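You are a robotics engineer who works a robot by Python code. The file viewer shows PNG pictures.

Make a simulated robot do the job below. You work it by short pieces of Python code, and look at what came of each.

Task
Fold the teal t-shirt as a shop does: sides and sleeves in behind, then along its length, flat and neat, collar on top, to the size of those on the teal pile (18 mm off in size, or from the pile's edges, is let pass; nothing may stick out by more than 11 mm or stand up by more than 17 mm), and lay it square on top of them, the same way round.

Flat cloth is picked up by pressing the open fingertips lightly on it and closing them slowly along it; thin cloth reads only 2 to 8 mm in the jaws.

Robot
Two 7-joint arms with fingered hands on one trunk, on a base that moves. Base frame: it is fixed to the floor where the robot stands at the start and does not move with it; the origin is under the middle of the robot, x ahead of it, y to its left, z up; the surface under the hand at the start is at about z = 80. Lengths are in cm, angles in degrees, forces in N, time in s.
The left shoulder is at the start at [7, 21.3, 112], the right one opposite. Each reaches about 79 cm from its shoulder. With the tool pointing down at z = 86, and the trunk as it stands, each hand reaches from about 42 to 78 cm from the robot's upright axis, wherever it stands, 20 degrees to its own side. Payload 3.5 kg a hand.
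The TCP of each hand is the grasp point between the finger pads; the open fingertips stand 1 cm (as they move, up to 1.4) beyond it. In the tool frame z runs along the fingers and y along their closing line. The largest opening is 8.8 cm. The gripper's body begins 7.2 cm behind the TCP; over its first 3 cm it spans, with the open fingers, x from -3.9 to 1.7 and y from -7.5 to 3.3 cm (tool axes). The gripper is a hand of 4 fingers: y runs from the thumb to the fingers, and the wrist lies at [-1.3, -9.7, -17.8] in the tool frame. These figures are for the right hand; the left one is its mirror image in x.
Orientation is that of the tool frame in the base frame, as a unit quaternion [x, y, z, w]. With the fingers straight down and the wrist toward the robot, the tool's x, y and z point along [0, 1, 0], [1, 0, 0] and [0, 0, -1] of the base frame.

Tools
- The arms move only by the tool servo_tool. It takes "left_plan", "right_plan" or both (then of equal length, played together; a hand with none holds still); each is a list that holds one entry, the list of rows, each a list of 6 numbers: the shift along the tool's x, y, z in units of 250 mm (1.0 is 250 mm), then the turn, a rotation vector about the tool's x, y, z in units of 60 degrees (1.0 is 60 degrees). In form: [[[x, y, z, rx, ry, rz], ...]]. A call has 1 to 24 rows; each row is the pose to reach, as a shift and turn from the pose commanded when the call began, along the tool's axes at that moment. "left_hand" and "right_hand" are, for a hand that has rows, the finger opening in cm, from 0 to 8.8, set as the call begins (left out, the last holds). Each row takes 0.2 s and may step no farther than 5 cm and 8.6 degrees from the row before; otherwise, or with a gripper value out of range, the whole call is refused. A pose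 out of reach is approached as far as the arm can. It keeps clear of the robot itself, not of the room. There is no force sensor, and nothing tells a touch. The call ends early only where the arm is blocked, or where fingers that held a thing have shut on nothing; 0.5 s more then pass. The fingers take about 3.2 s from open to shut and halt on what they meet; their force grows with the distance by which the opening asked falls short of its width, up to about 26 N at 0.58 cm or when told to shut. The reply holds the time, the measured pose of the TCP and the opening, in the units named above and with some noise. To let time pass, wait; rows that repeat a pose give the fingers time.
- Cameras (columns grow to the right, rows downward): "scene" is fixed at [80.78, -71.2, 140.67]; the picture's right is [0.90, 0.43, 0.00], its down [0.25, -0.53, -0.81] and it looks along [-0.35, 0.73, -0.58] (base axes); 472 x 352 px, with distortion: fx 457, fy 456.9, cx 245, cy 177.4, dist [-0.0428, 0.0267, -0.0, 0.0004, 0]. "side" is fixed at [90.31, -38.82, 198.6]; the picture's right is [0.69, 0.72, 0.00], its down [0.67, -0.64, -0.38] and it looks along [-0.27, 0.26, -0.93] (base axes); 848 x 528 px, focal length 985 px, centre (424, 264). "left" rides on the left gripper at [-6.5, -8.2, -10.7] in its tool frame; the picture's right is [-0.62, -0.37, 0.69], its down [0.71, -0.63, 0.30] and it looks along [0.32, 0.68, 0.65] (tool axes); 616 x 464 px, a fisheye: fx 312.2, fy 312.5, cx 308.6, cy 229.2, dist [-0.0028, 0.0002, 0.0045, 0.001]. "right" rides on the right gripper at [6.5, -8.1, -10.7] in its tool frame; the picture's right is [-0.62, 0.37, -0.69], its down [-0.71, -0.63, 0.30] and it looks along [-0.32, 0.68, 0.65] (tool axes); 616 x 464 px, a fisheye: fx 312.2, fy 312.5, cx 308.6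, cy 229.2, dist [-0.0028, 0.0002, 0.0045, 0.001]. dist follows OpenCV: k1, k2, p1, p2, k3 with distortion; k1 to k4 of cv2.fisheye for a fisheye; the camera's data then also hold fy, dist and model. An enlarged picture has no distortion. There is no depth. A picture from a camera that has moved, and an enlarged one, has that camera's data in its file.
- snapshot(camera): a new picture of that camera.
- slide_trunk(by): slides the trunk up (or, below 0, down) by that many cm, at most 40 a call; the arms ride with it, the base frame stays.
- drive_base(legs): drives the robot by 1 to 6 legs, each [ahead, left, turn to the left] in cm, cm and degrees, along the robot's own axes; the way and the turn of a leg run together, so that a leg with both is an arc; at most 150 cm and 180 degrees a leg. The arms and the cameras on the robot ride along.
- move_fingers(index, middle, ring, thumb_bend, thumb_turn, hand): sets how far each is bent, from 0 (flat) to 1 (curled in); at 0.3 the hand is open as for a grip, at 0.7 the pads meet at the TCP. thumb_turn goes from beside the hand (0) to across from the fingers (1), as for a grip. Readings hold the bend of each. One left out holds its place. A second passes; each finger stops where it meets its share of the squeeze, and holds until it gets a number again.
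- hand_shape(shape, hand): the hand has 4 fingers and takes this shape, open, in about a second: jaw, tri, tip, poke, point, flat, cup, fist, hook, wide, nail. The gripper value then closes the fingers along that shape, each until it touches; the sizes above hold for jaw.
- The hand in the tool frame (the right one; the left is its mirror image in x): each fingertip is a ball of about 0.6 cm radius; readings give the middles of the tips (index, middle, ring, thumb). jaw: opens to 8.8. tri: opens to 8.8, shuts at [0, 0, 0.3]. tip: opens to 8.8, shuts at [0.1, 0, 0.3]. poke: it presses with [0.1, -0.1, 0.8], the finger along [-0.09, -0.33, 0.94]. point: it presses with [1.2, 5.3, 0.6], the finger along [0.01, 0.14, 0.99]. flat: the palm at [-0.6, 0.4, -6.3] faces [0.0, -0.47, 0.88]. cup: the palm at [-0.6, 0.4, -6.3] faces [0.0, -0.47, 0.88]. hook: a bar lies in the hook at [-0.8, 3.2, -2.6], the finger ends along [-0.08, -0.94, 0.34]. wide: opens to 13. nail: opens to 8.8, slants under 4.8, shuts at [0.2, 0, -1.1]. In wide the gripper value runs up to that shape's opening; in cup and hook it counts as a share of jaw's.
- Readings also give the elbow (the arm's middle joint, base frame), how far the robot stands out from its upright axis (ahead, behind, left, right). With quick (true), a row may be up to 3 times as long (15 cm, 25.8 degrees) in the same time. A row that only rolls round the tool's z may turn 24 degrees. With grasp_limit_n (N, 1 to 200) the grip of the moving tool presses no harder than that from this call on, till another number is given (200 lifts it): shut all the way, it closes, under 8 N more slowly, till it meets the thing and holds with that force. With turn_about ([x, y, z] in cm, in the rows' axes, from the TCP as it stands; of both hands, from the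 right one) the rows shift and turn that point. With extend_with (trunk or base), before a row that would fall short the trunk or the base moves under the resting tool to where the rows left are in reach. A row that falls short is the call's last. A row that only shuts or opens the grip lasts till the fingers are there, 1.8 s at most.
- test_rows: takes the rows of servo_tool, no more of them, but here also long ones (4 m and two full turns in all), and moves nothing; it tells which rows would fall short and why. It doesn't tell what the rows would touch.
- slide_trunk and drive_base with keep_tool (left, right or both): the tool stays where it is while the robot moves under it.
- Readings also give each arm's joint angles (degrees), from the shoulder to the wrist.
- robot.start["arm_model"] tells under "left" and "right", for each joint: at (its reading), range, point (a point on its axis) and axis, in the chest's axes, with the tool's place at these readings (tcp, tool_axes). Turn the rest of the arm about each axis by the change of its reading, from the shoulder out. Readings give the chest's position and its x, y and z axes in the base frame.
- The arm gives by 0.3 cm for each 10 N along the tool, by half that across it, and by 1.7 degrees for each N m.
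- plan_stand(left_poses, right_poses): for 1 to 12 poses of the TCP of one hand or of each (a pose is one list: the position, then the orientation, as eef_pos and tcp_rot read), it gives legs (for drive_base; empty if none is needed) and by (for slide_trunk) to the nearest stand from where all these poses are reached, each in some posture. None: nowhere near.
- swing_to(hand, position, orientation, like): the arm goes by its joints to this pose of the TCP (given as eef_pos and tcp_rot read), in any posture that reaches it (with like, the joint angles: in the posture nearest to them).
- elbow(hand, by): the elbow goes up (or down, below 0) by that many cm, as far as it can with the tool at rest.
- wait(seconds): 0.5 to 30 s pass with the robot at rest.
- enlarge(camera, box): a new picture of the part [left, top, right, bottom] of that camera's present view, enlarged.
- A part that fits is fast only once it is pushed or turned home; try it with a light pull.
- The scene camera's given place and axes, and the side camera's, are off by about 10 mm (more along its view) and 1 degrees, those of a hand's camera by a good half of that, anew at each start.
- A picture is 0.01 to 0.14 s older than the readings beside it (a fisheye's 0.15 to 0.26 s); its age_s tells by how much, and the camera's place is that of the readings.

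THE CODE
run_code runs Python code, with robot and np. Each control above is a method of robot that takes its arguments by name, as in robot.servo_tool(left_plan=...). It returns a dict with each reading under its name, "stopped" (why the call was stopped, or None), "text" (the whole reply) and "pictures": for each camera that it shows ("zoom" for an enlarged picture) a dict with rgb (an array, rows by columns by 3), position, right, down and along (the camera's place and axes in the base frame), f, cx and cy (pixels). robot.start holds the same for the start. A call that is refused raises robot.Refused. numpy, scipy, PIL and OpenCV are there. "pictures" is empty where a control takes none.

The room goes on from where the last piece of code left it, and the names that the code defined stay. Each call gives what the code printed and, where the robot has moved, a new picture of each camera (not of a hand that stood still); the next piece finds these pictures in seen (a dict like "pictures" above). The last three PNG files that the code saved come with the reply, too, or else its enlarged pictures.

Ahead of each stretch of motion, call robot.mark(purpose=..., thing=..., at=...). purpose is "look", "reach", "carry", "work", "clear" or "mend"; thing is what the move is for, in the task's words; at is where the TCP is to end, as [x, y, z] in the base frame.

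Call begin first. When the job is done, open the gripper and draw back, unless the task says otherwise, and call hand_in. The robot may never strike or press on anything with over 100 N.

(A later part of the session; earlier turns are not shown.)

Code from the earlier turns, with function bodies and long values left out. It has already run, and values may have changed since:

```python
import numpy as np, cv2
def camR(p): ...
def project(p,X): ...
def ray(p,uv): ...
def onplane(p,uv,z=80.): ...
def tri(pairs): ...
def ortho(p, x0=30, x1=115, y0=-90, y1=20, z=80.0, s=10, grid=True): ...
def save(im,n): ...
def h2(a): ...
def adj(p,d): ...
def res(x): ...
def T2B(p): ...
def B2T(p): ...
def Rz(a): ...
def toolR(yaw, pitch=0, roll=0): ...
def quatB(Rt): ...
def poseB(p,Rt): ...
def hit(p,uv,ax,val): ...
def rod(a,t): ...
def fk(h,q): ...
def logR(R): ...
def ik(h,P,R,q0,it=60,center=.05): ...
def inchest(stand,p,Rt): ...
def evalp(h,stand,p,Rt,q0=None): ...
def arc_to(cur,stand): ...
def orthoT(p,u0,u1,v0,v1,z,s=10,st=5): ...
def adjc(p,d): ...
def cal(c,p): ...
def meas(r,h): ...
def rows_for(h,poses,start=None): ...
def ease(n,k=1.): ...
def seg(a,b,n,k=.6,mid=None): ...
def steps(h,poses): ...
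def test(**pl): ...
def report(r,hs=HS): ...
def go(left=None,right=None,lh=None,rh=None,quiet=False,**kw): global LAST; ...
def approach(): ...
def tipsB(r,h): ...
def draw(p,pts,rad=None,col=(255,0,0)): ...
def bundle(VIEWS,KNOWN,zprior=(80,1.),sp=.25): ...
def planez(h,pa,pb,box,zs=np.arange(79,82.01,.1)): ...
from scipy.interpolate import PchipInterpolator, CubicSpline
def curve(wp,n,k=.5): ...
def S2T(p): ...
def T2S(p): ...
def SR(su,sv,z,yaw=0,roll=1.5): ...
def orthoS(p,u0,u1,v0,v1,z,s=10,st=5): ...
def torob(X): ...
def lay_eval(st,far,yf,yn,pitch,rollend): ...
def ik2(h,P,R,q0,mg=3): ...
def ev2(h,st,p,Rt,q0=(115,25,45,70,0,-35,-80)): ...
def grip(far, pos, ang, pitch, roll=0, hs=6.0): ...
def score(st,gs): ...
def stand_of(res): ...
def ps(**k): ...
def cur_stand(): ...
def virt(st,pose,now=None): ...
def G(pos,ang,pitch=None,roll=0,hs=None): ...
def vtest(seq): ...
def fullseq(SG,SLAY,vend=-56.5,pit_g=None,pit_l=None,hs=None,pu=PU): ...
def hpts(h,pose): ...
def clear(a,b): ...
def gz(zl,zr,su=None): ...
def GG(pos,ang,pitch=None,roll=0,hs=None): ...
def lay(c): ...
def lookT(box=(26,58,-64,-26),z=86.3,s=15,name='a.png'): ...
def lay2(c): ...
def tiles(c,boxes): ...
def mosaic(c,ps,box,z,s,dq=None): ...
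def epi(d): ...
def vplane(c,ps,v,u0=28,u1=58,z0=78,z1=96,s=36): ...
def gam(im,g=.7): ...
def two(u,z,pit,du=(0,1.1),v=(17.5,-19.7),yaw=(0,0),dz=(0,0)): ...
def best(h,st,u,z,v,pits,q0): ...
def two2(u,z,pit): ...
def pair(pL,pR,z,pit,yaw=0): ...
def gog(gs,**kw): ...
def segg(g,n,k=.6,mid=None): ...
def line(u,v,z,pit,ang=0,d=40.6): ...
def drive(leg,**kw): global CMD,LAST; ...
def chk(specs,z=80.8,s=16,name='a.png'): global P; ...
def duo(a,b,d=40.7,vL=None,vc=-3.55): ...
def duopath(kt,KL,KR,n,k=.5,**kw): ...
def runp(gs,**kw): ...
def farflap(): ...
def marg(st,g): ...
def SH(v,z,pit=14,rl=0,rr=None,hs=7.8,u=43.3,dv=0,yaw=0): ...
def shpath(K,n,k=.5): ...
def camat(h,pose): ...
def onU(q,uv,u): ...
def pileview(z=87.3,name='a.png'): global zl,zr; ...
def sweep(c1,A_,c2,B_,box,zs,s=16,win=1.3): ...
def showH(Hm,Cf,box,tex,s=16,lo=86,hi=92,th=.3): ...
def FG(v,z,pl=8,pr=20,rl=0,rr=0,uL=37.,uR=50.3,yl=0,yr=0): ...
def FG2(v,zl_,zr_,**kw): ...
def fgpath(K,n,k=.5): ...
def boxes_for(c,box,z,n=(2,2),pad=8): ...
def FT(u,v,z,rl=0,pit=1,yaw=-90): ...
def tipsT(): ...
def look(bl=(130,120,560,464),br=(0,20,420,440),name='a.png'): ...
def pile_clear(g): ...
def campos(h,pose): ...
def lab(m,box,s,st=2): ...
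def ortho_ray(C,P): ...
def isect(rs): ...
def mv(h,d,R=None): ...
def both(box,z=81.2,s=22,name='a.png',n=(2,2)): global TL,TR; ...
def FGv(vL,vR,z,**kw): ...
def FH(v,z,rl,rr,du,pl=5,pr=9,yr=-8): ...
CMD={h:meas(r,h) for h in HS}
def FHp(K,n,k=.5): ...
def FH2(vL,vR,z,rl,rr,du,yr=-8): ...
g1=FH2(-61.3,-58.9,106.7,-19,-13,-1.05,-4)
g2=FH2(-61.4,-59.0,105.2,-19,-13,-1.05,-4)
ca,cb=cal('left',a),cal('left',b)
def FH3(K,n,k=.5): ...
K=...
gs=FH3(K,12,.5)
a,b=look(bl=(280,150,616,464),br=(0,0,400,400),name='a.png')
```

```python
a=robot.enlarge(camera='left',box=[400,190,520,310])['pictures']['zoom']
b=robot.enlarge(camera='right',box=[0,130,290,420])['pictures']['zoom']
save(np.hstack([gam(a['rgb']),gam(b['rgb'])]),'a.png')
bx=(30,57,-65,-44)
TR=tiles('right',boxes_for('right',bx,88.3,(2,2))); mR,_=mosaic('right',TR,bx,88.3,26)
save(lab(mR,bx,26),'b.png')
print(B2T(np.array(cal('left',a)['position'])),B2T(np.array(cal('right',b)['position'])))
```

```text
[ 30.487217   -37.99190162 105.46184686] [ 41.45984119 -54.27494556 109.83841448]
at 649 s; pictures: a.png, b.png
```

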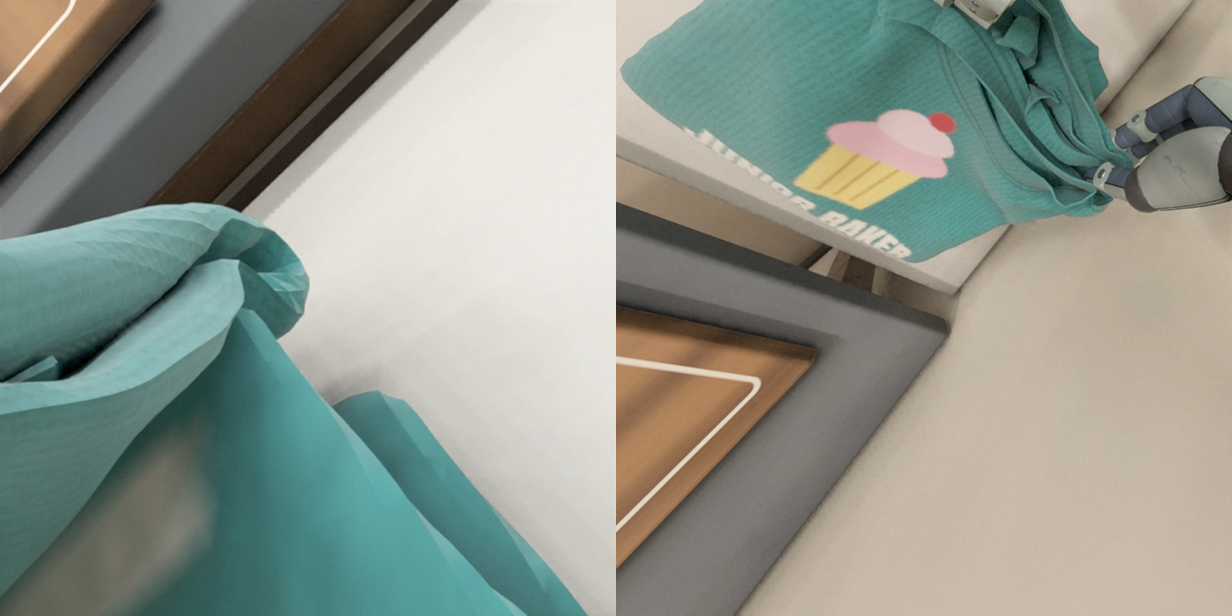

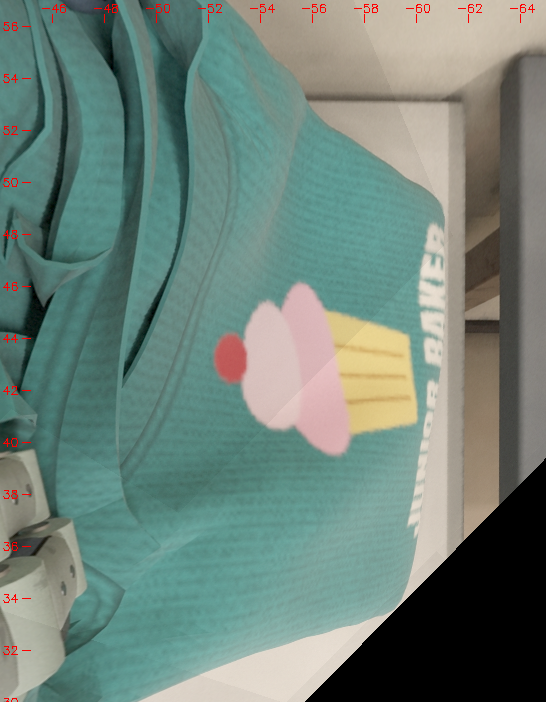

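```python
K=[(-49.8,-49.6,98.8,-20,-17,-1.05,-4),(-47.8,-47.5,98.0,-20,-17,-1.05,-4),(-45.8,-45.5,96.6,-20,-18,-1.05,-4),(-43.4,-43.1,94.2,-20,-18,-1.05,-4)]
gs=FH3(K,9,.5)
print([round(clear(g['left'],g['right']),1) for g in gs], pile_clear(gs[-1]))
robot.mark(purpose='carry',thing='folded teal t-shirt onto the teal pile',at=[float(x) for x in T2B(gs[-1]['left'][0])])
r=runp(gs)
a,b=look(bl=(280,130,616,464),br=(0,0,400,400),name='a.png')
bx=(30,57,-65,-36)
TR=tiles('right',boxes_for('right',bx,88.8,(2,2))); mR,_=mosaic('right',TR,bx,88.8,26)
save(lab(mR,bx,26),'b.png')
```

```text
[3.7, 3.7, 3.6, 3.6, 3.5, 3.5, 3.5, 3.5, 3.5] [(5.8, 11, 'wall', 14.7), (6.0, 10, 'wall', 4.1)]
[1.2 0. ] [1.1 0.5]
t 651.9 chest z 117.26
left p [ 37.95 -43.32  94.32] err [0.1  0.08 0.12] rot err [-0.1  0.1  0.2] gap 0.0 bend [0.7, 0.7, 0.72, 0.68, 1.0] 
   tips [[-0.5, 0.22, 0.39], [0.99, 0.18, 0.51], [2.28, -0.06, 0.16], [0.24, -1.33, 0.32]] q [105.5, 16.9, 50.4, 94.4, -5.2, -5.2, -84.5]
right p [ 49.86 -43.1   94.36] err [-0.04 -0.    0.16] rot err [-0.   0.   0.1] gap 0.0 bend [0.69, 0.7, 0.72, 0.7, 1.0] 
   tips [[0.65, 0.44, 0.45], [-0.97, 0.37, 0.41], [-2.32, -0.09, 0.03], [-0.14, -1.04, 0.3]] q [113.6, -0.1, 19.4, 56.9, -5.8, -48.9, -89.7]
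at 652 s; pictures: scene, right, left, side, a.png, b.png
```

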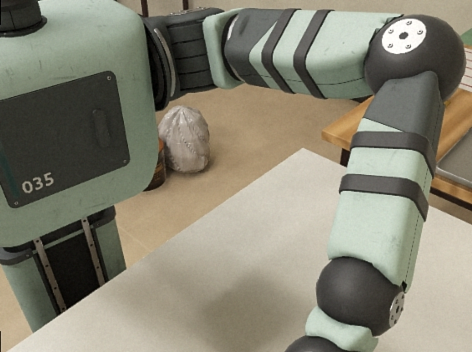

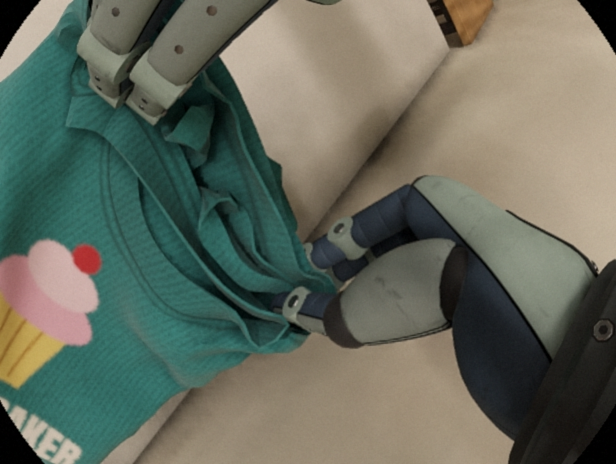

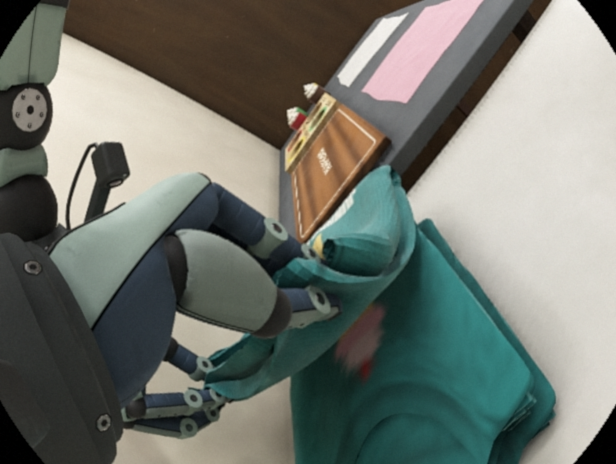

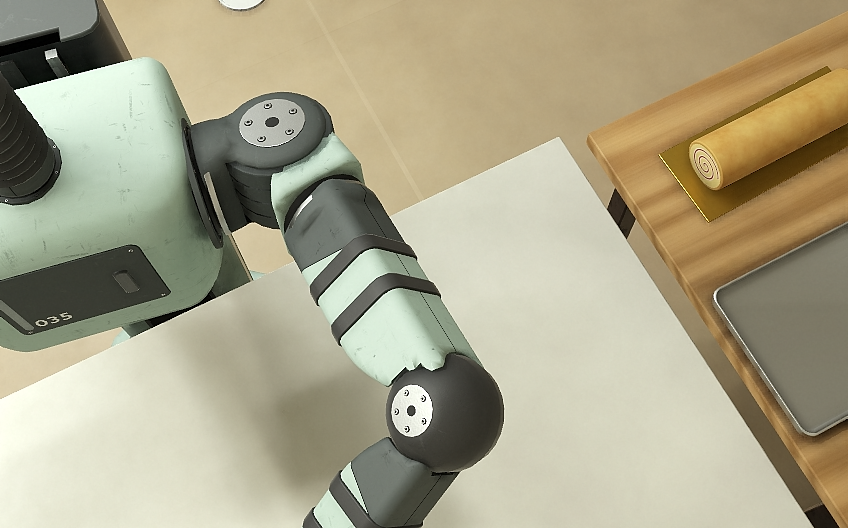

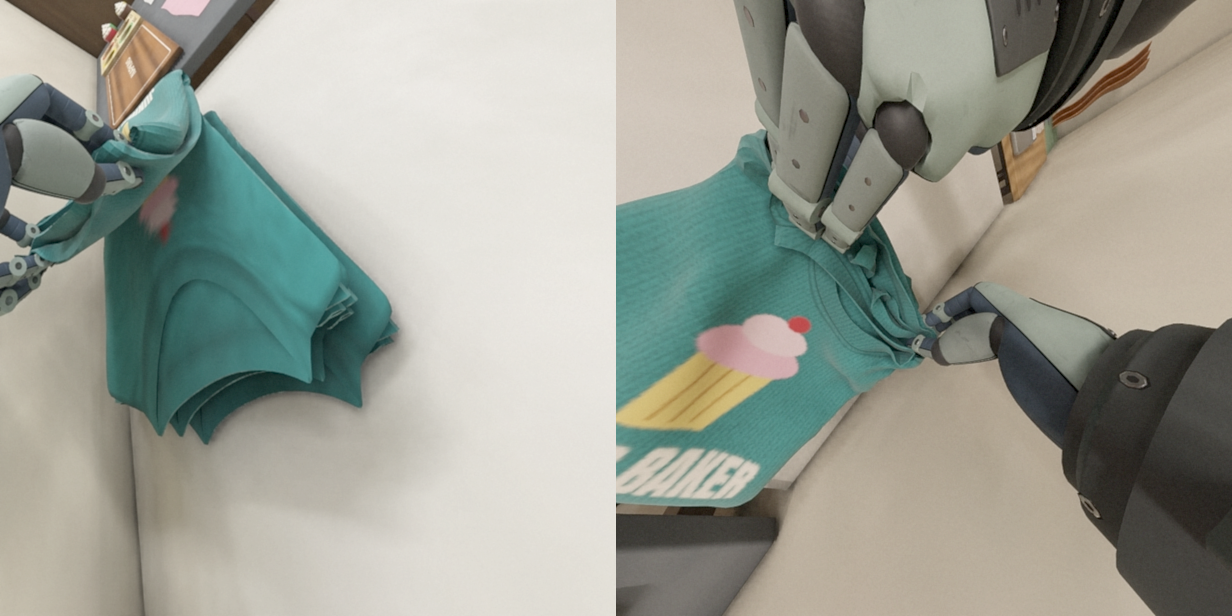

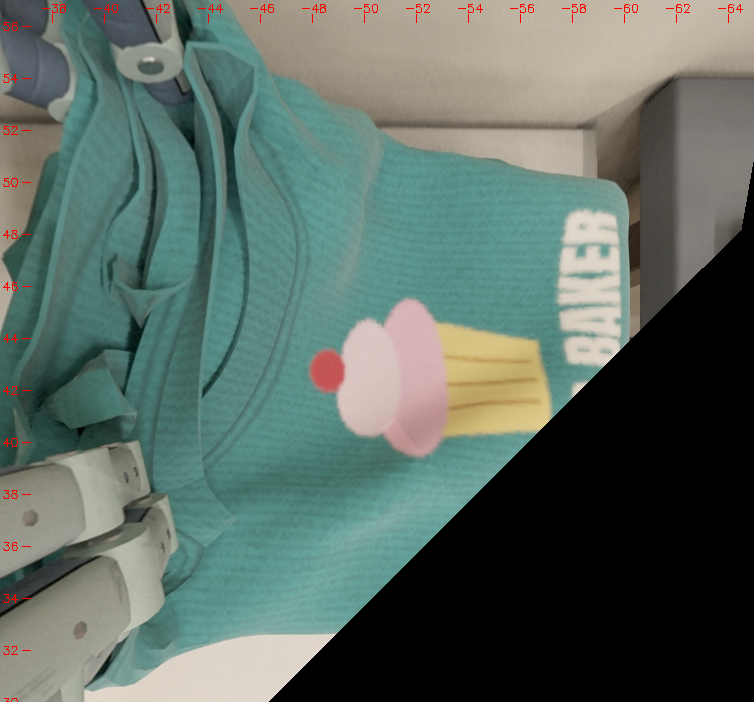

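```python
a=robot.enlarge(camera='left',box=[310,150,460,300])['pictures']['zoom']
b=robot.enlarge(camera='right',box=[0,300,200,464])['pictures']['zoom']
save(np.hstack([gam(a['rgb']),gam(b['rgb'])]),'a.png')
print(B2T(np.array(cal('left',a)['position'])),B2T(np.array(cal('right',b)['position'])))
```

```text
[ 30.48912204 -31.50190203 100.75643519] [ 41.44403164 -47.55548699 105.37273406]
at 652 s; pictures: a.png
```

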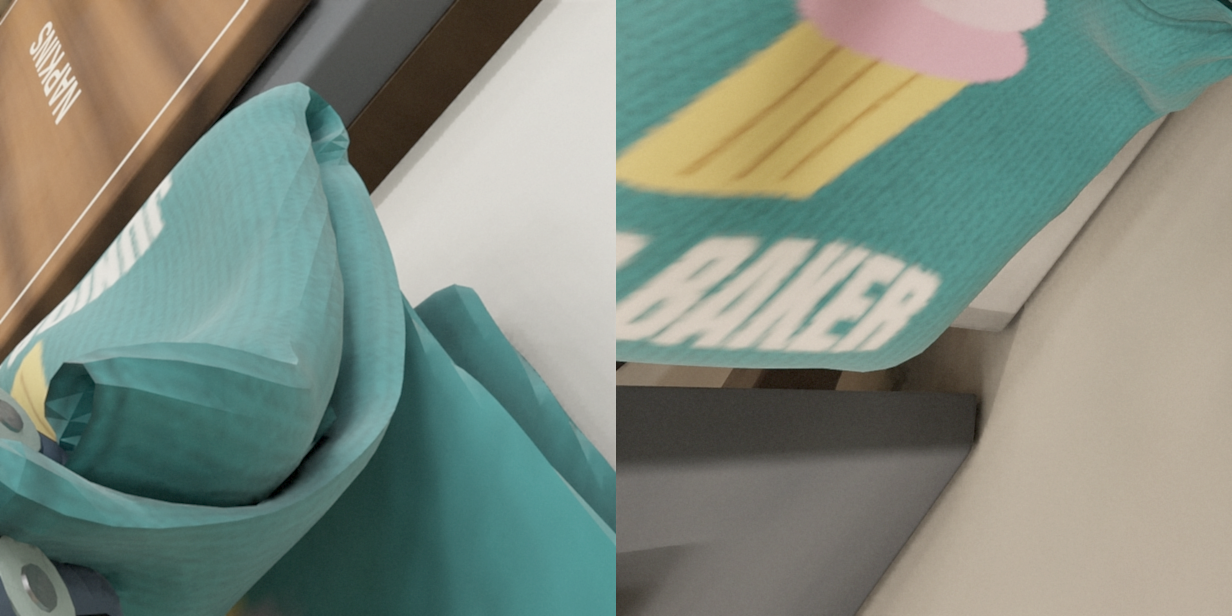

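```python
ca,cb=cal('left',a),cal('right',b)
for nm,p,uv in [('fold top',ca,(305,84)),('fold tip',ca,(348,135)),('lower layer edge',ca,(350,168)),('lower edge2',ca,(400,290)),('lower edge3',ca,(400,400)),('upper edge',ca,(342,320)),('pile edge',ca,(415,310)),('pile edge',ca,(560,470)),('far corner',cb,(305,352)),('far edge',cb,(360,300)),('far edge',cb,(450,210)),('fold',cb,(100,364)),('R top',cb,(322,275)),('R bot',cb,(240,350)),('cup base',cb,(190,198)),('cup base',cb,(3,180))]:
    print(nm,[B2T(onplane(p,[uv],z)[0])[:2].round(1).tolist() for z in (85.3,86.5,87.5,88.5,89.5)])
```

```text
fold top [[33.1, -63.4], [32.9, -60.9], [32.7, -58.9], [32.5, -56.8], [32.4, -54.7]]
fold tip [[33.2, -59.5], [33.0, -57.3], [32.8, -55.5], [32.6, -53.7], [32.4, -51.9]]
lower layer edge [[33.7, -58.3], [33.4, -56.2], [33.2, -54.5], [33.0, -52.7], [32.8, -51.0]]
lower edge2 [[34.6, -53.1], [34.3, -51.5], [34.0, -50.1], [33.8, -48.7], [33.5, -47.3]]
lower edge3 [[36.0, -50.6], [35.6, -49.1], [35.2, -47.8], [34.9, -46.6], [34.5, -45.4]]
upper edge [[36.1, -54.0], [35.6, -52.3], [35.3, -50.8], [34.9, -49.3], [34.6, -47.9]]
pile edge [[34.6, -52.3], [34.3, -50.6], [34.0, -49.3], [33.8, -48.0], [33.5, -46.6]]
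pile edge [[34.4, -46.4], [34.1, -45.2], [33.8, -44.2], [33.6, -43.3], [33.3, -42.3]]
far corner [[51.8, -62.2], [51.1, -61.3], [50.6, -60.6], [50.1, -59.9], [49.6, -59.2]]
far edge [[52.2, -60.5], [51.6, -59.7], [51.0, -59.1], [50.5, -58.4], [50.0, -57.8]]
far edge [[52.9, -56.8], [52.3, -56.2], [51.7, -55.8], [51.1, -55.3], [50.5, -54.8]]
fold [[46.4, -62.8], [46.1, -61.9], [45.9, -61.2], [45.6, -60.4], [45.4, -59.6]]
R top [[50.1, -59.9], [49.6, -59.2], [49.1, -58.6], [48.7, -57.9], [48.3, -57.3]]
R bot [[49.6, -62.3], [49.1, -61.4], [48.7, -60.7], [48.3, -60.0], [47.9, -59.2]]
cup base [[44.4, -58.6], [44.2, -57.9], [44.1, -57.4], [43.9, -56.8], [43.8, -56.3]]
cup base [[40.7, -59.2], [40.8, -58.5], [40.8, -57.9], [40.8, -57.3], [40.9, -56.7]]
at 652 s; pictures: none, as the robot has not moved
```

```python
g=FH2(-43.5,-41.3,94.2,-20,-18,-0.85,-4)
gs=segg(g,6,.5)
print([round(clear(g['left'],g['right']),1) for g in gs], pile_clear(gs[-1]))
robot.mark(purpose='carry',thing='folded teal t-shirt onto the teal pile',at=[float(x) for x in T2B(gs[-1]['right'][0])])
r=runp(gs)
a=robot.enlarge(camera='left',box=[310,150,460,300])['pictures']['zoom']
b=robot.enlarge(camera='right',box=[0,300,200,464])['pictures']['zoom']
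save(np.hstack([gam(a['rgb']),gam(b['rgb'])]),'a.png')
bx=(30,57,-65,-36)
TR=tiles('right',boxes_for('right',bx,88.8,(2,2))+[[0,300,200,464]]); mR,_=mosaic('right',TR,bx,88.8,26)
save(lab(mR,bx,26),'b.png')
```

```text
[3.4, 3.1, 2.8, 2.5, 2.3, 2.2] [(5.8, 11, 'wall', 14.5), (6.0, 10, 'wall', 3.9)]
[0. 0.] [0.4 0. ]
t 654.1 chest z 117.26
left p [ 38.08 -43.48  94.32] err [0.03 0.02 0.12] rot err [-0.1  0.1  0.2] gap 0.0 bend [0.7, 0.7, 0.72, 0.68, 1.0] 
   tips [[-0.5, 0.22, 0.39], [0.99, 0.18, 0.51], [2.28, -0.06, 0.16], [0.24, -1.33, 0.32]] q [105.4, 16.6, 50.4, 93.9, -5.1, -5.4, -84.3]
right p [ 50.03 -41.41  94.36] err [-0.07 -0.11  0.16] rot err [-0.  -0.1  0.1] gap 0.0 bend [0.69, 0.7, 0.72, 0.7, 1.0] 
   tips [[0.65, 0.44, 0.45], [-0.97, 0.37, 0.41], [-2.32, -0.09, 0.03], [-0.14, -1.04, 0.3]] q [113.3, -1.9, 20.1, 56.1, -5.2, -48.6, -88.4]
at 654 s; pictures: scene, right, side, a.png, b.png
```

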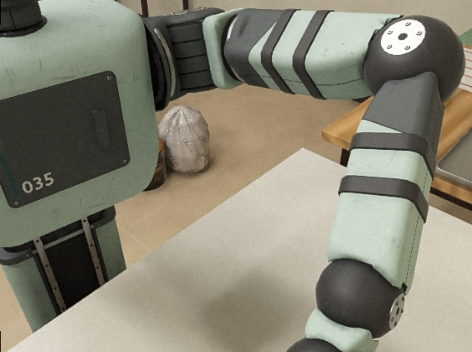

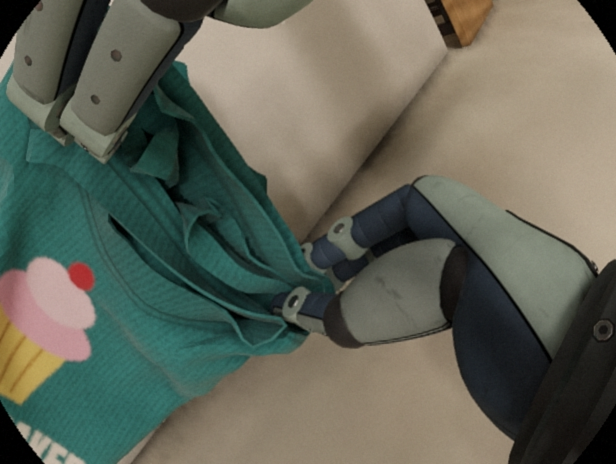

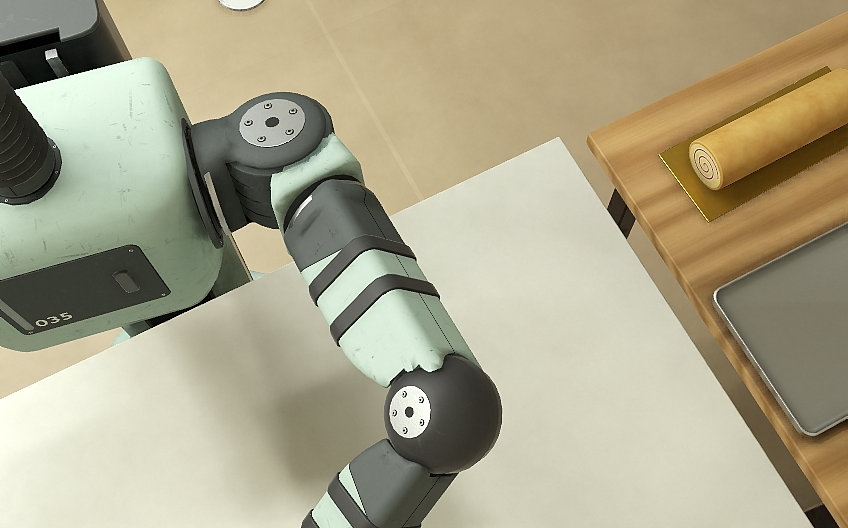

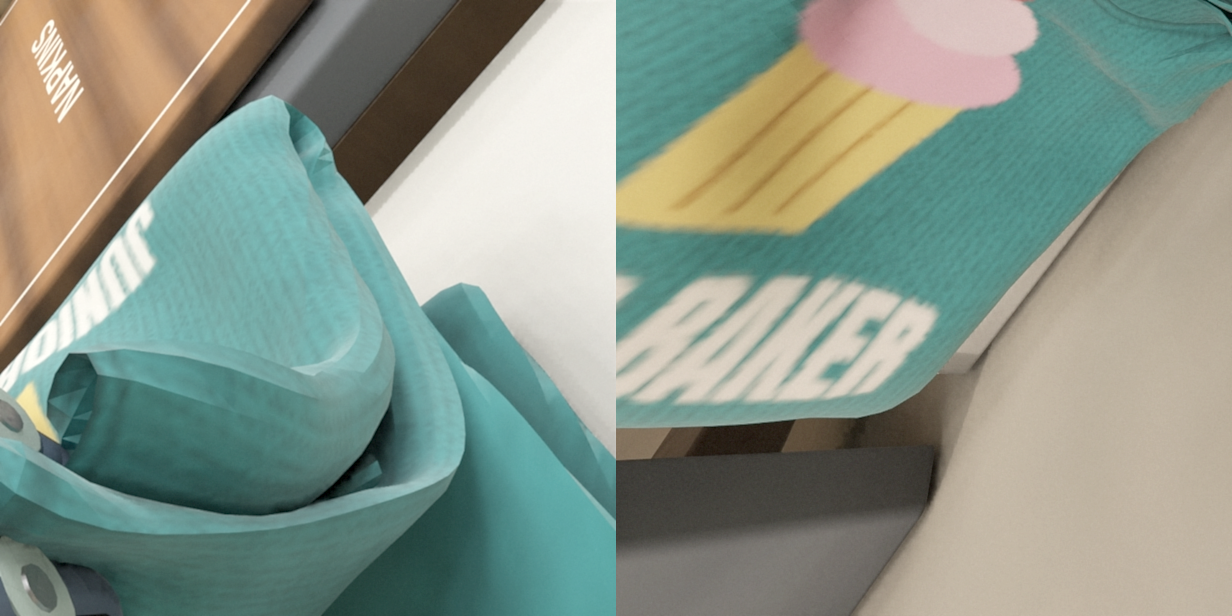

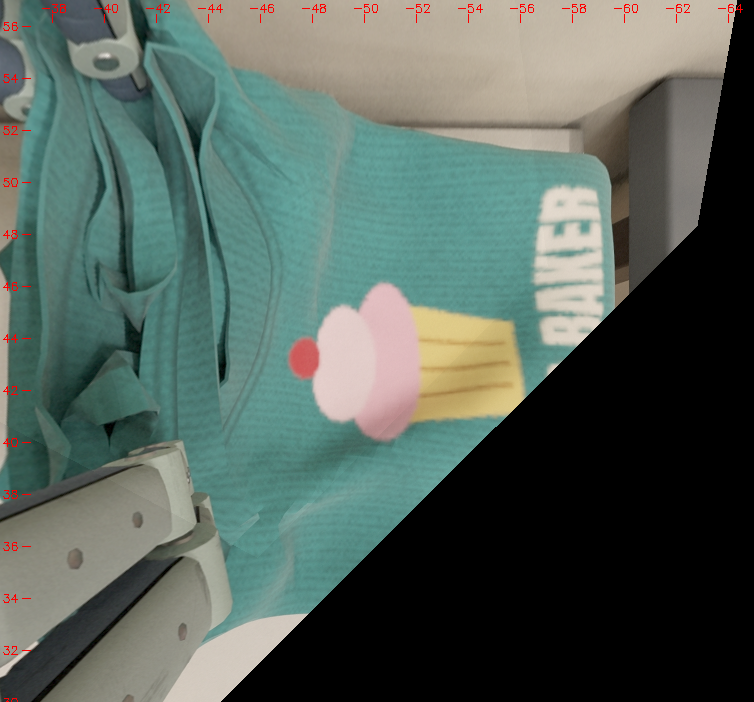

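```python
ca,cb=cal('left',a),cal('right',b)
for nm,p,uv in [('fold top',ca,(272,97)),('fold tip',ca,(330,150)),('lower layer edge',ca,(338,178)),('lower edge2',ca,(420,305)),('lower edge3',ca,(465,440)),('upper edge',ca,(392,370)),('J top',ca,(155,262)),('J bot',ca,(148,203)),('pile edge',ca,(470,368)),('pile edge',ca,(600,505)),('far corner',cb,(290,400)),('far edge',cb,(360,325)),('far edge',cb,(450,230)),('fold',cb,(100,424)),('R top',cb,(320,308)),('R bot',cb,(255,396)),('cup base',cb,(187,232))]:
    print(nm,[B2T(onplane(p,[uv],z)[0])[:2].round(1).tolist() for z in (85.3,86.5,87.5,88.5,89.5)])
```

```text
fold top [[34.2, -64.8], [33.9, -62.2], [33.7, -60.1], [33.4, -57.9], [33.2, -55.8]]
fold tip [[33.9, -59.8], [33.6, -57.7], [33.4, -55.8], [33.2, -54.0], [33.0, -52.2]]
lower layer edge [[34.2, -58.6], [33.9, -56.5], [33.7, -54.7], [33.5, -53.0], [33.2, -51.3]]
lower edge2 [[34.6, -52.4], [34.3, -50.8], [34.0, -49.5], [33.8, -48.1], [33.5, -46.8]]
lower edge3 [[35.5, -48.6], [35.1, -47.3], [34.8, -46.2], [34.5, -45.1], [34.2, -44.0]]
upper edge [[35.9, -51.6], [35.5, -50.0], [35.2, -48.7], [34.8, -47.5], [34.5, -46.2]]
J top [[40.3, -63.9], [39.5, -61.4], [38.9, -59.3], [38.3, -57.2], [37.7, -55.1]]
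J bot [[39.6, -67.2], [38.9, -64.5], [38.3, -62.2], [37.8, -59.9], [37.2, -57.6]]
pile edge [[34.6, -49.9], [34.3, -48.5], [34.0, -47.3], [33.8, -46.1], [33.5, -44.9]]
pile edge [[34.4, -45.4], [34.1, -44.4], [33.8, -43.5], [33.6, -42.6], [33.3, -41.7]]
far corner [[52.8, -61.9], [52.1, -61.0], [51.5, -60.2], [51.0, -59.4], [50.4, -58.6]]
far edge [[53.1, -59.6], [52.4, -58.7], [51.9, -58.0], [51.3, -57.4], [50.7, -56.7]]
far edge [[53.8, -55.8], [53.1, -55.2], [52.5, -54.7], [51.9, -54.2], [51.2, -53.7]]
fold [[47.9, -62.5], [47.5, -61.5], [47.2, -60.7], [46.9, -59.9], [46.6, -59.0]]
R top [[51.1, -59.2], [50.6, -58.4], [50.1, -57.7], [49.6, -57.1], [49.1, -56.4]]
R bot [[51.5, -61.8], [50.9, -60.9], [50.4, -60.1], [49.9, -59.3], [49.4, -58.5]]
cup base [[45.3, -57.8], [45.1, -57.0], [44.9, -56.5], [44.7, -55.9], [44.6, -55.3]]
at 654 s; pictures: none, as the robot has not moved
```

```python
def cam_at(c,box,pose):
    p=cal(c,robot.enlarge(camera=c,box=list(box))['pictures']['zoom']); q=dict(p)
    p0,R0=CMD[c]; p1,R1=pose
    MB=np.stack([T2B(np.eye(3)[i])-T2B(np.zeros(3)) for i in range(3)],1)
    D=MB@R1@R0.T@MB.T
    q['position']=T2B(np.array(p1))+D@(np.array(p['position'])-T2B(np.array(p0)))
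    for k in ('right','down','along'): q[k]=D@np.array(p[k])
    return q
q=cam_at('left',(280,150,616,464),FH2(-49.8,-49.6,98.8,-20,-17,-1.05,-4)['left'])
for nm,uv in [('cherry',(221,320)),('cup base',(180,202)),('collar inner',(272,412)),('collar seam',(262,360)),('shoulder near',(612,520)),('shoulder far',(160,545)),('near edge',(420,325))]:
    print(nm,B2T(onplane(q,[uv],85.3)[0]).round(1))
q=cam_at('left',(470,300,616,410),FH2(-60.2,-58.4,106.4,-19,-13,-1.1,-4)['left'])
for nm,uv in [('cherry top',(385,600)),('cup base',(198,272)),('text top J',(282,218)),('text bot J',(260,155)),('text top R',(95,288)),('text bot R',(77,238))]:
    print(nm,B2T(onplane(q,[uv],85.3)[0]).round(1))
bx=(36,54,-54,-36)
mR,_=mosaic('right',tiles('right',boxes_for('right',bx,92.5,(2,2))),bx,92.5,40); save(lab(mR,bx,40),'b.png')
```

```text
cherry [ 43.6 -44.1  85.3]
cup base [ 43.  -53.2  85.3]
collar inner [ 42.8 -40.   85.3]
collar seam [ 42.  -41.8  85.3]
shoulder near [ 33.8 -36.8  85.3]
shoulder far [ 53.5 -36.7  85.3]
near edge [ 34.  -41.1  85.3]
cherry top [ 43.1 -44.7  85.3]
cup base [ 43.  -52.6  85.3]
text top J [ 37.6 -53.3  85.3]
text bot J [ 36.4 -55.6  85.3]
text top R [ 49.9 -53.4  85.3]
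text bot R [ 49.9 -55.8  85.3]
at 654 s; pictures: b.png
```

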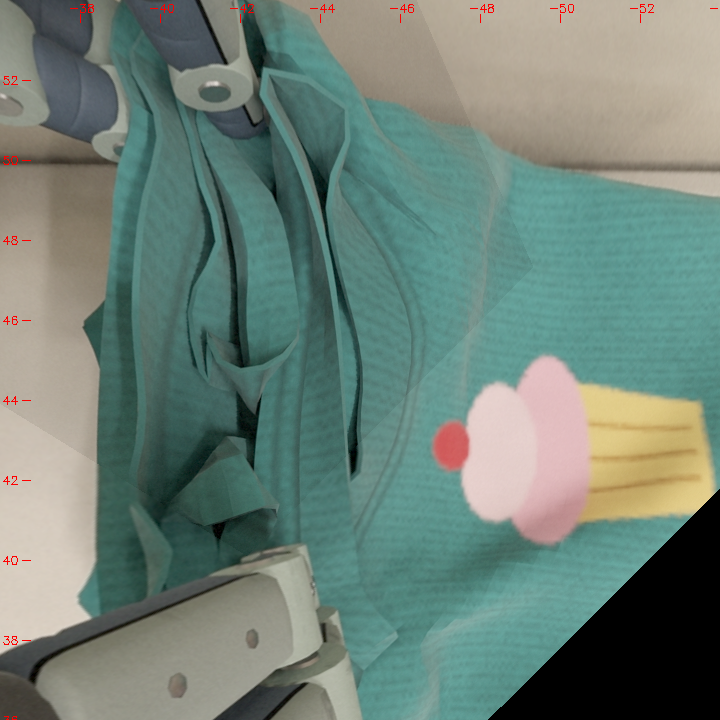

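```python
a=robot.enlarge(camera='left',box=[295,205,365,275])['pictures']['zoom']
b=robot.enlarge(camera='right',box=[0,340,110,464])['pictures']['zoom']
save(np.hstack([gam(a['rgb']),gam(b['rgb'])]),'a.png')
a2=robot.enlarge(camera='left',box=[170,220,420,440])['pictures']['zoom']
b2=robot.enlarge(camera='right',box=[170,200,370,400])['pictures']['zoom']
save(np.hstack([gam(a2['rgb']),gam(b2['rgb'])]),'b.png')
```

```text
at 654 s; pictures: a.png, b.png
```

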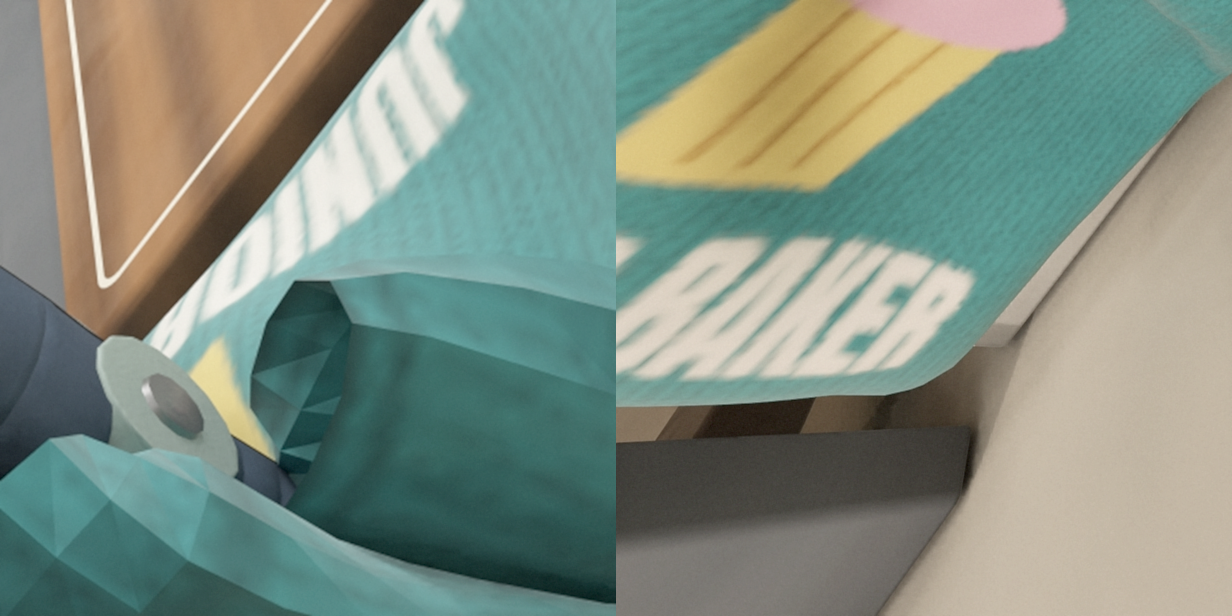

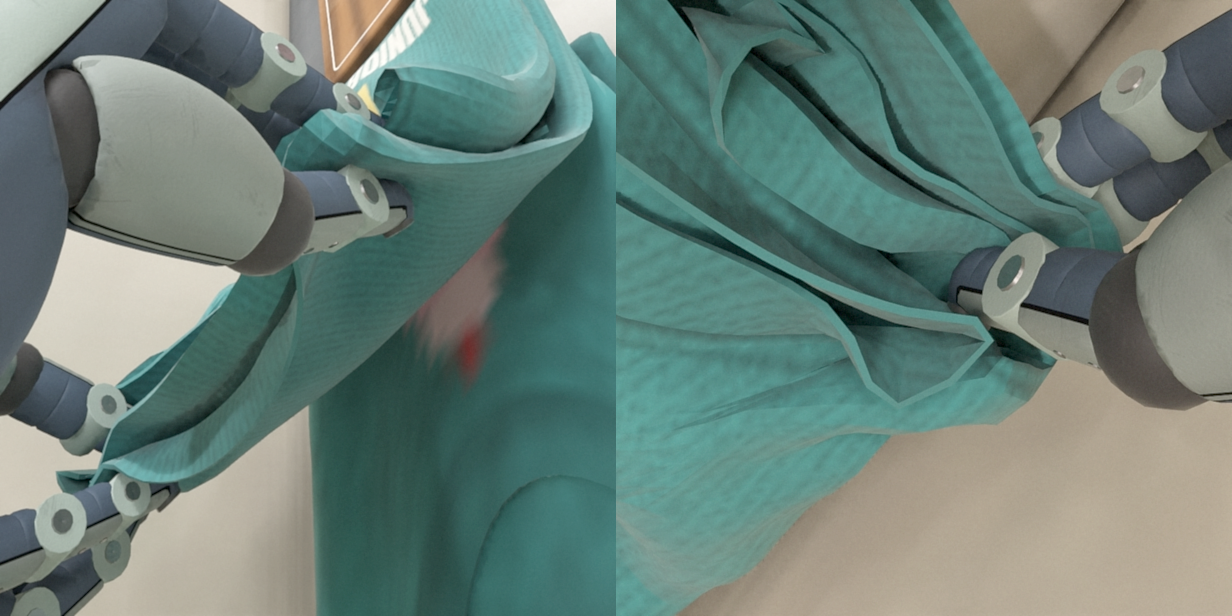

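```python
ca,cb=cal('left',a),cal('right',b)
def ray_plane(pa,uva,pb,uv1,uv2):
    d=ray(pa,[uva])[0]; o=np.array(pa['position']); n=np.cross(ray(pb,[uv1])[0],ray(pb,[uv2])[0]); t=n@(np.array(pb['position'])-o)/(n@d); return B2T(o+t*d).round(1)
print('cup base near corner',ray_plane(ca,(222,337),cb,(0,180),(208,190)))
print('text top at R of JUNIOR',ray_plane(ca,(178,350),cb,(18,238),(150,238)), ray_plane(ca,(230,307),cb,(18,238),(150,238)))
print('cup near side',ray_plane(ca,(268,440),cb,(0,132),(170,8)),ray_plane(ca,(222,337),cb,(0,132),(170,8)))
for z in (87.5,88,88.5,89,89.5):
    print(z,'L cup',B2T(onplane(ca,[(222,337)],z)[0])[:2].round(1),'J',B2T(onplane(ca,[(467,97)],z)[0])[:2].round(1),'R cup',[B2T(onplane(cb,[uv],z)[0])[:2].round(1) for uv in [(-60,177),(208,190),(355,272)]])
```

```text
cup base near corner [ 42.  -55.5  89.9]
text top at R of JUNIOR [ 42.8 -56.3  89.9] [ 42.1 -56.6  89.5]
cup near side [ 40.9 -51.6  90.5] [ 41.  -53.4  90.8]
87.5 L cup [ 44.5 -60.7] J [ 38.9 -59.3] R cup [array([ 41. , -57.1]), array([ 45. , -56.5]), array([ 50. , -57.7])]
88 L cup [ 44.  -59.6] J [ 38.6 -58.3] R cup [array([ 41. , -56.8]), array([ 44.9, -56.2]), array([ 49.8, -57.4])]
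88.5 L cup [ 43.5 -58.5] J [ 38.3 -57.3] R cup [array([ 41. , -56.5]), array([ 44.8, -55.9]), array([ 49.6, -57. ])]
89 L cup [ 42.9 -57.4] J [ 37.9 -56.2] R cup [array([ 41. , -56.2]), array([ 44.7, -55.6]), array([ 49.3, -56.7])]
89.5 L cup [ 42.4 -56.3] J [ 37.6 -55.2] R cup [array([ 41. , -55.9]), array([ 44.6, -55.3]), array([ 49.1, -56.4])]
at 654 s; pictures: none, as the robot has not moved
```

```python
K=[(-43.5,-41.3,94.2,-20,-18,-0.85,-4),(-42.4,-40.0,93.2,-20,-18,-0.8,-4),(-41.1,-38.9,91.6,-20,-18,-0.8,-4),(-40.2,-38.4,90.0,-20,-18,-0.9,-4)]
gs=FH3(K,10,.5)
print([round(clear(g['left'],g['right']),1) for g in gs], pile_clear(gs[-1]))
robot.mark(purpose='carry',thing='folded teal t-shirt onto the teal pile',at=[float(x) for x in T2B(gs[-1]['left'][0])])
r=runp(gs)
a,b=look(bl=(260,90,616,446),br=(0,60,400,464),name='a.png')
bx=(30,57,-62,-30)
TR=tiles('right',boxes_for('right',bx,89.5,(2,2))+[[0,300,200,464]]); mR,_=mosaic('right',TR,bx,89.5,26)
save(lab(mR,bx,26),'b.png')
```

```text
[2.1, 2.1, 2.0, 2.1, 2.1, 2.1, 2.2, 2.3, 2.4, 2.4] [(1.6, 11, 'wall', 14.6), (1.8, 10, 'wall', 3.9)]
[0.7 0. ] [0.7 0. ]
t 656.6 chest z 117.26
left p [ 38.05 -40.14  90.13] err [0.05 0.06 0.13] rot err [0.  0.  0.3] gap 0.0 bend [0.7, 0.7, 0.72, 0.68, 1.0] 
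   tips [[-0.5, 0.22, 0.39], [0.99, 0.18, 0.51], [2.28, -0.06, 0.16], [0.24, -1.33, 0.32]] q [101.4, 20.2, 46.2, 95.1, -9.7, -5.0, -90.2]
right p [ 50.04 -38.47  90.13] err [-0.01 -0.07  0.13] rot err [-0.   0.   0.1] gap 0.0 bend [0.69, 0.7, 0.72, 0.7, 1.0] 
   tips [[0.65, 0.44, 0.45], [-0.97, 0.37, 0.41], [-2.32, -0.09, 0.03], [-0.14, -1.04, 0.3]] q [107.6, -5.8, 20.2, 53.0, -4.7, -45.0, -87.2]
at 657 s; pictures: scene, right, left, side, a.png, b.png
```

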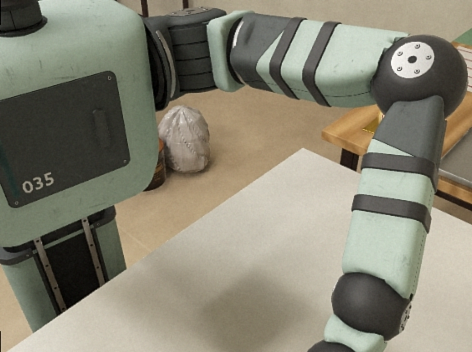

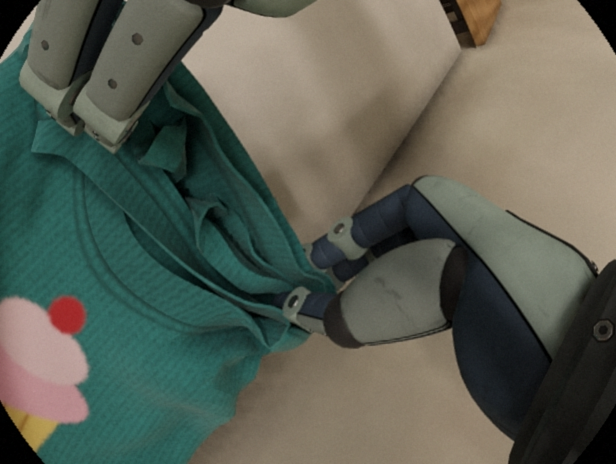

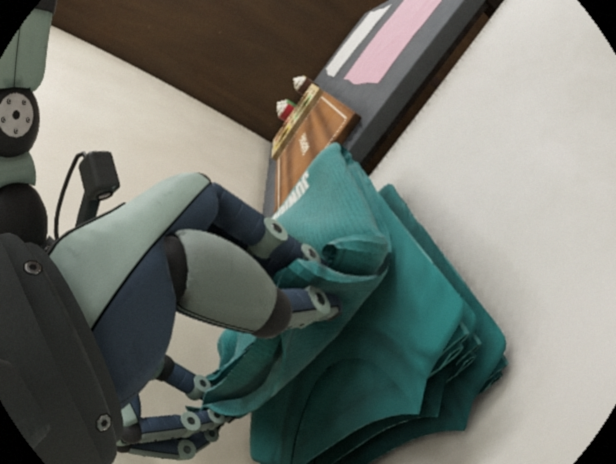

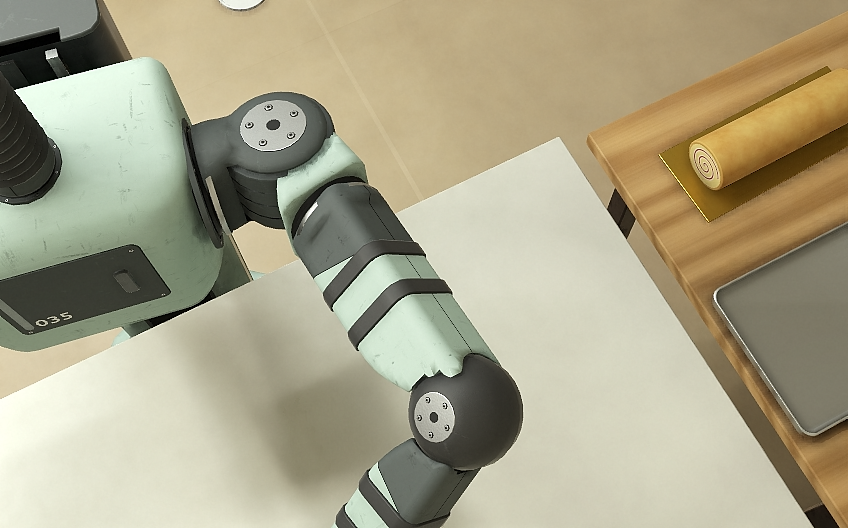

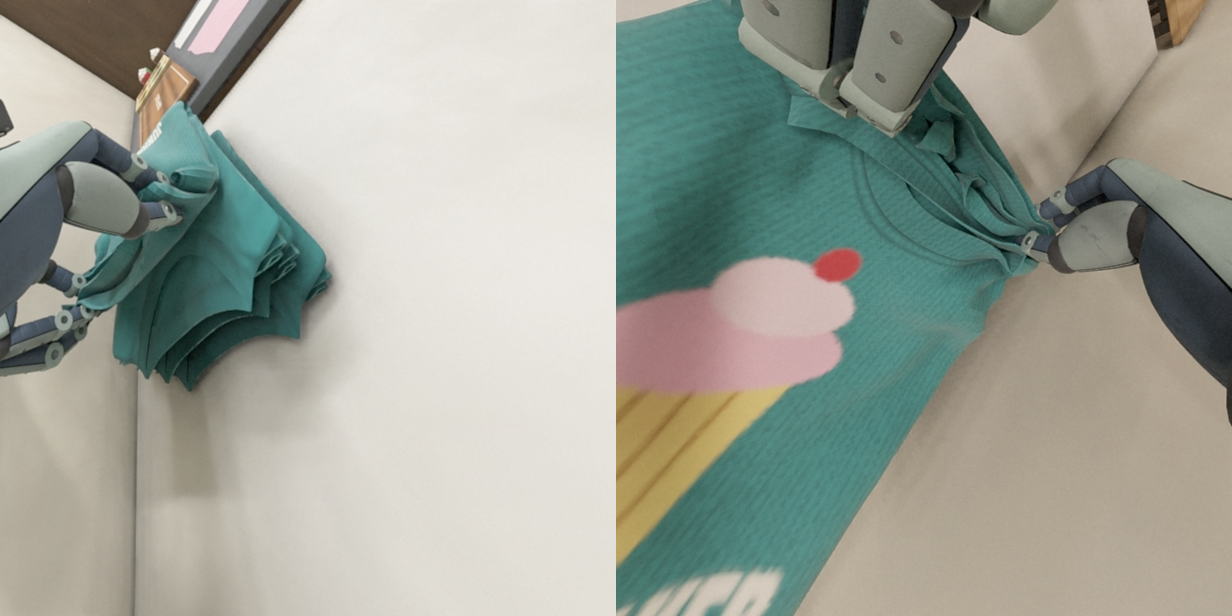

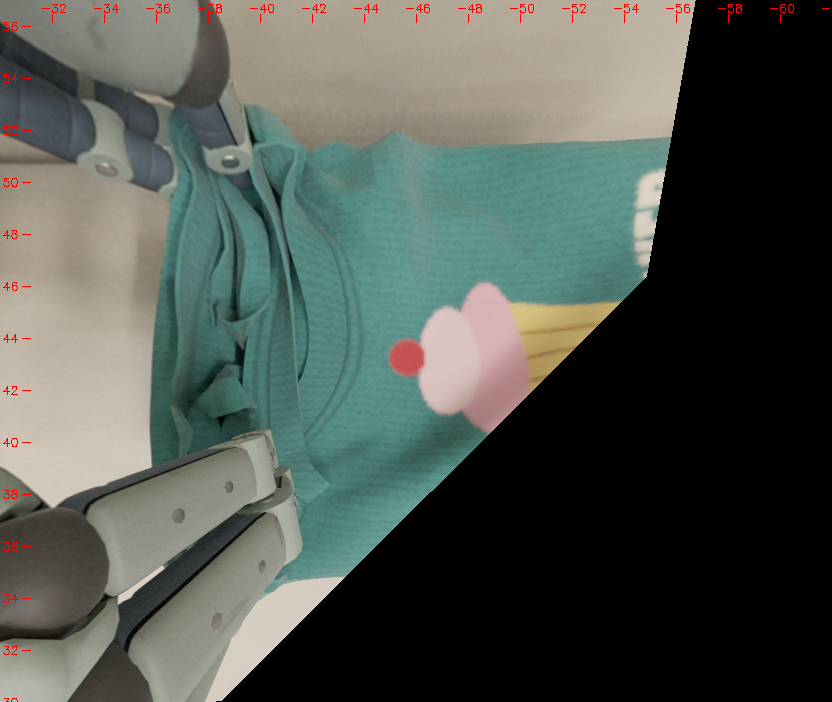

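```python
a=robot.enlarge(camera='left',box=[280,125,430,275])['pictures']['zoom']
a2=robot.enlarge(camera='left',box=[170,220,420,450])['pictures']['zoom']
save(np.hstack([gam(a['rgb']),gam(a2['rgb'])]),'a.png')
b2=robot.enlarge(camera='right',box=[20,60,360,400])['pictures']['zoom']
b3=robot.enlarge(camera='right',box=[200,230,350,380])['pictures']['zoom']
save(np.hstack([gam(b2['rgb']),gam(b3['rgb'])]),'b.png')
print(B2T(np.array(cal('left',a)['position'])),B2T(np.array(cal('right',b2)['position'])))
```

```text
[ 30.58350553 -28.34419996  96.57671418] [ 41.61048589 -42.88514253 101.17206043]
at 657 s; pictures: a.png, b.png
```

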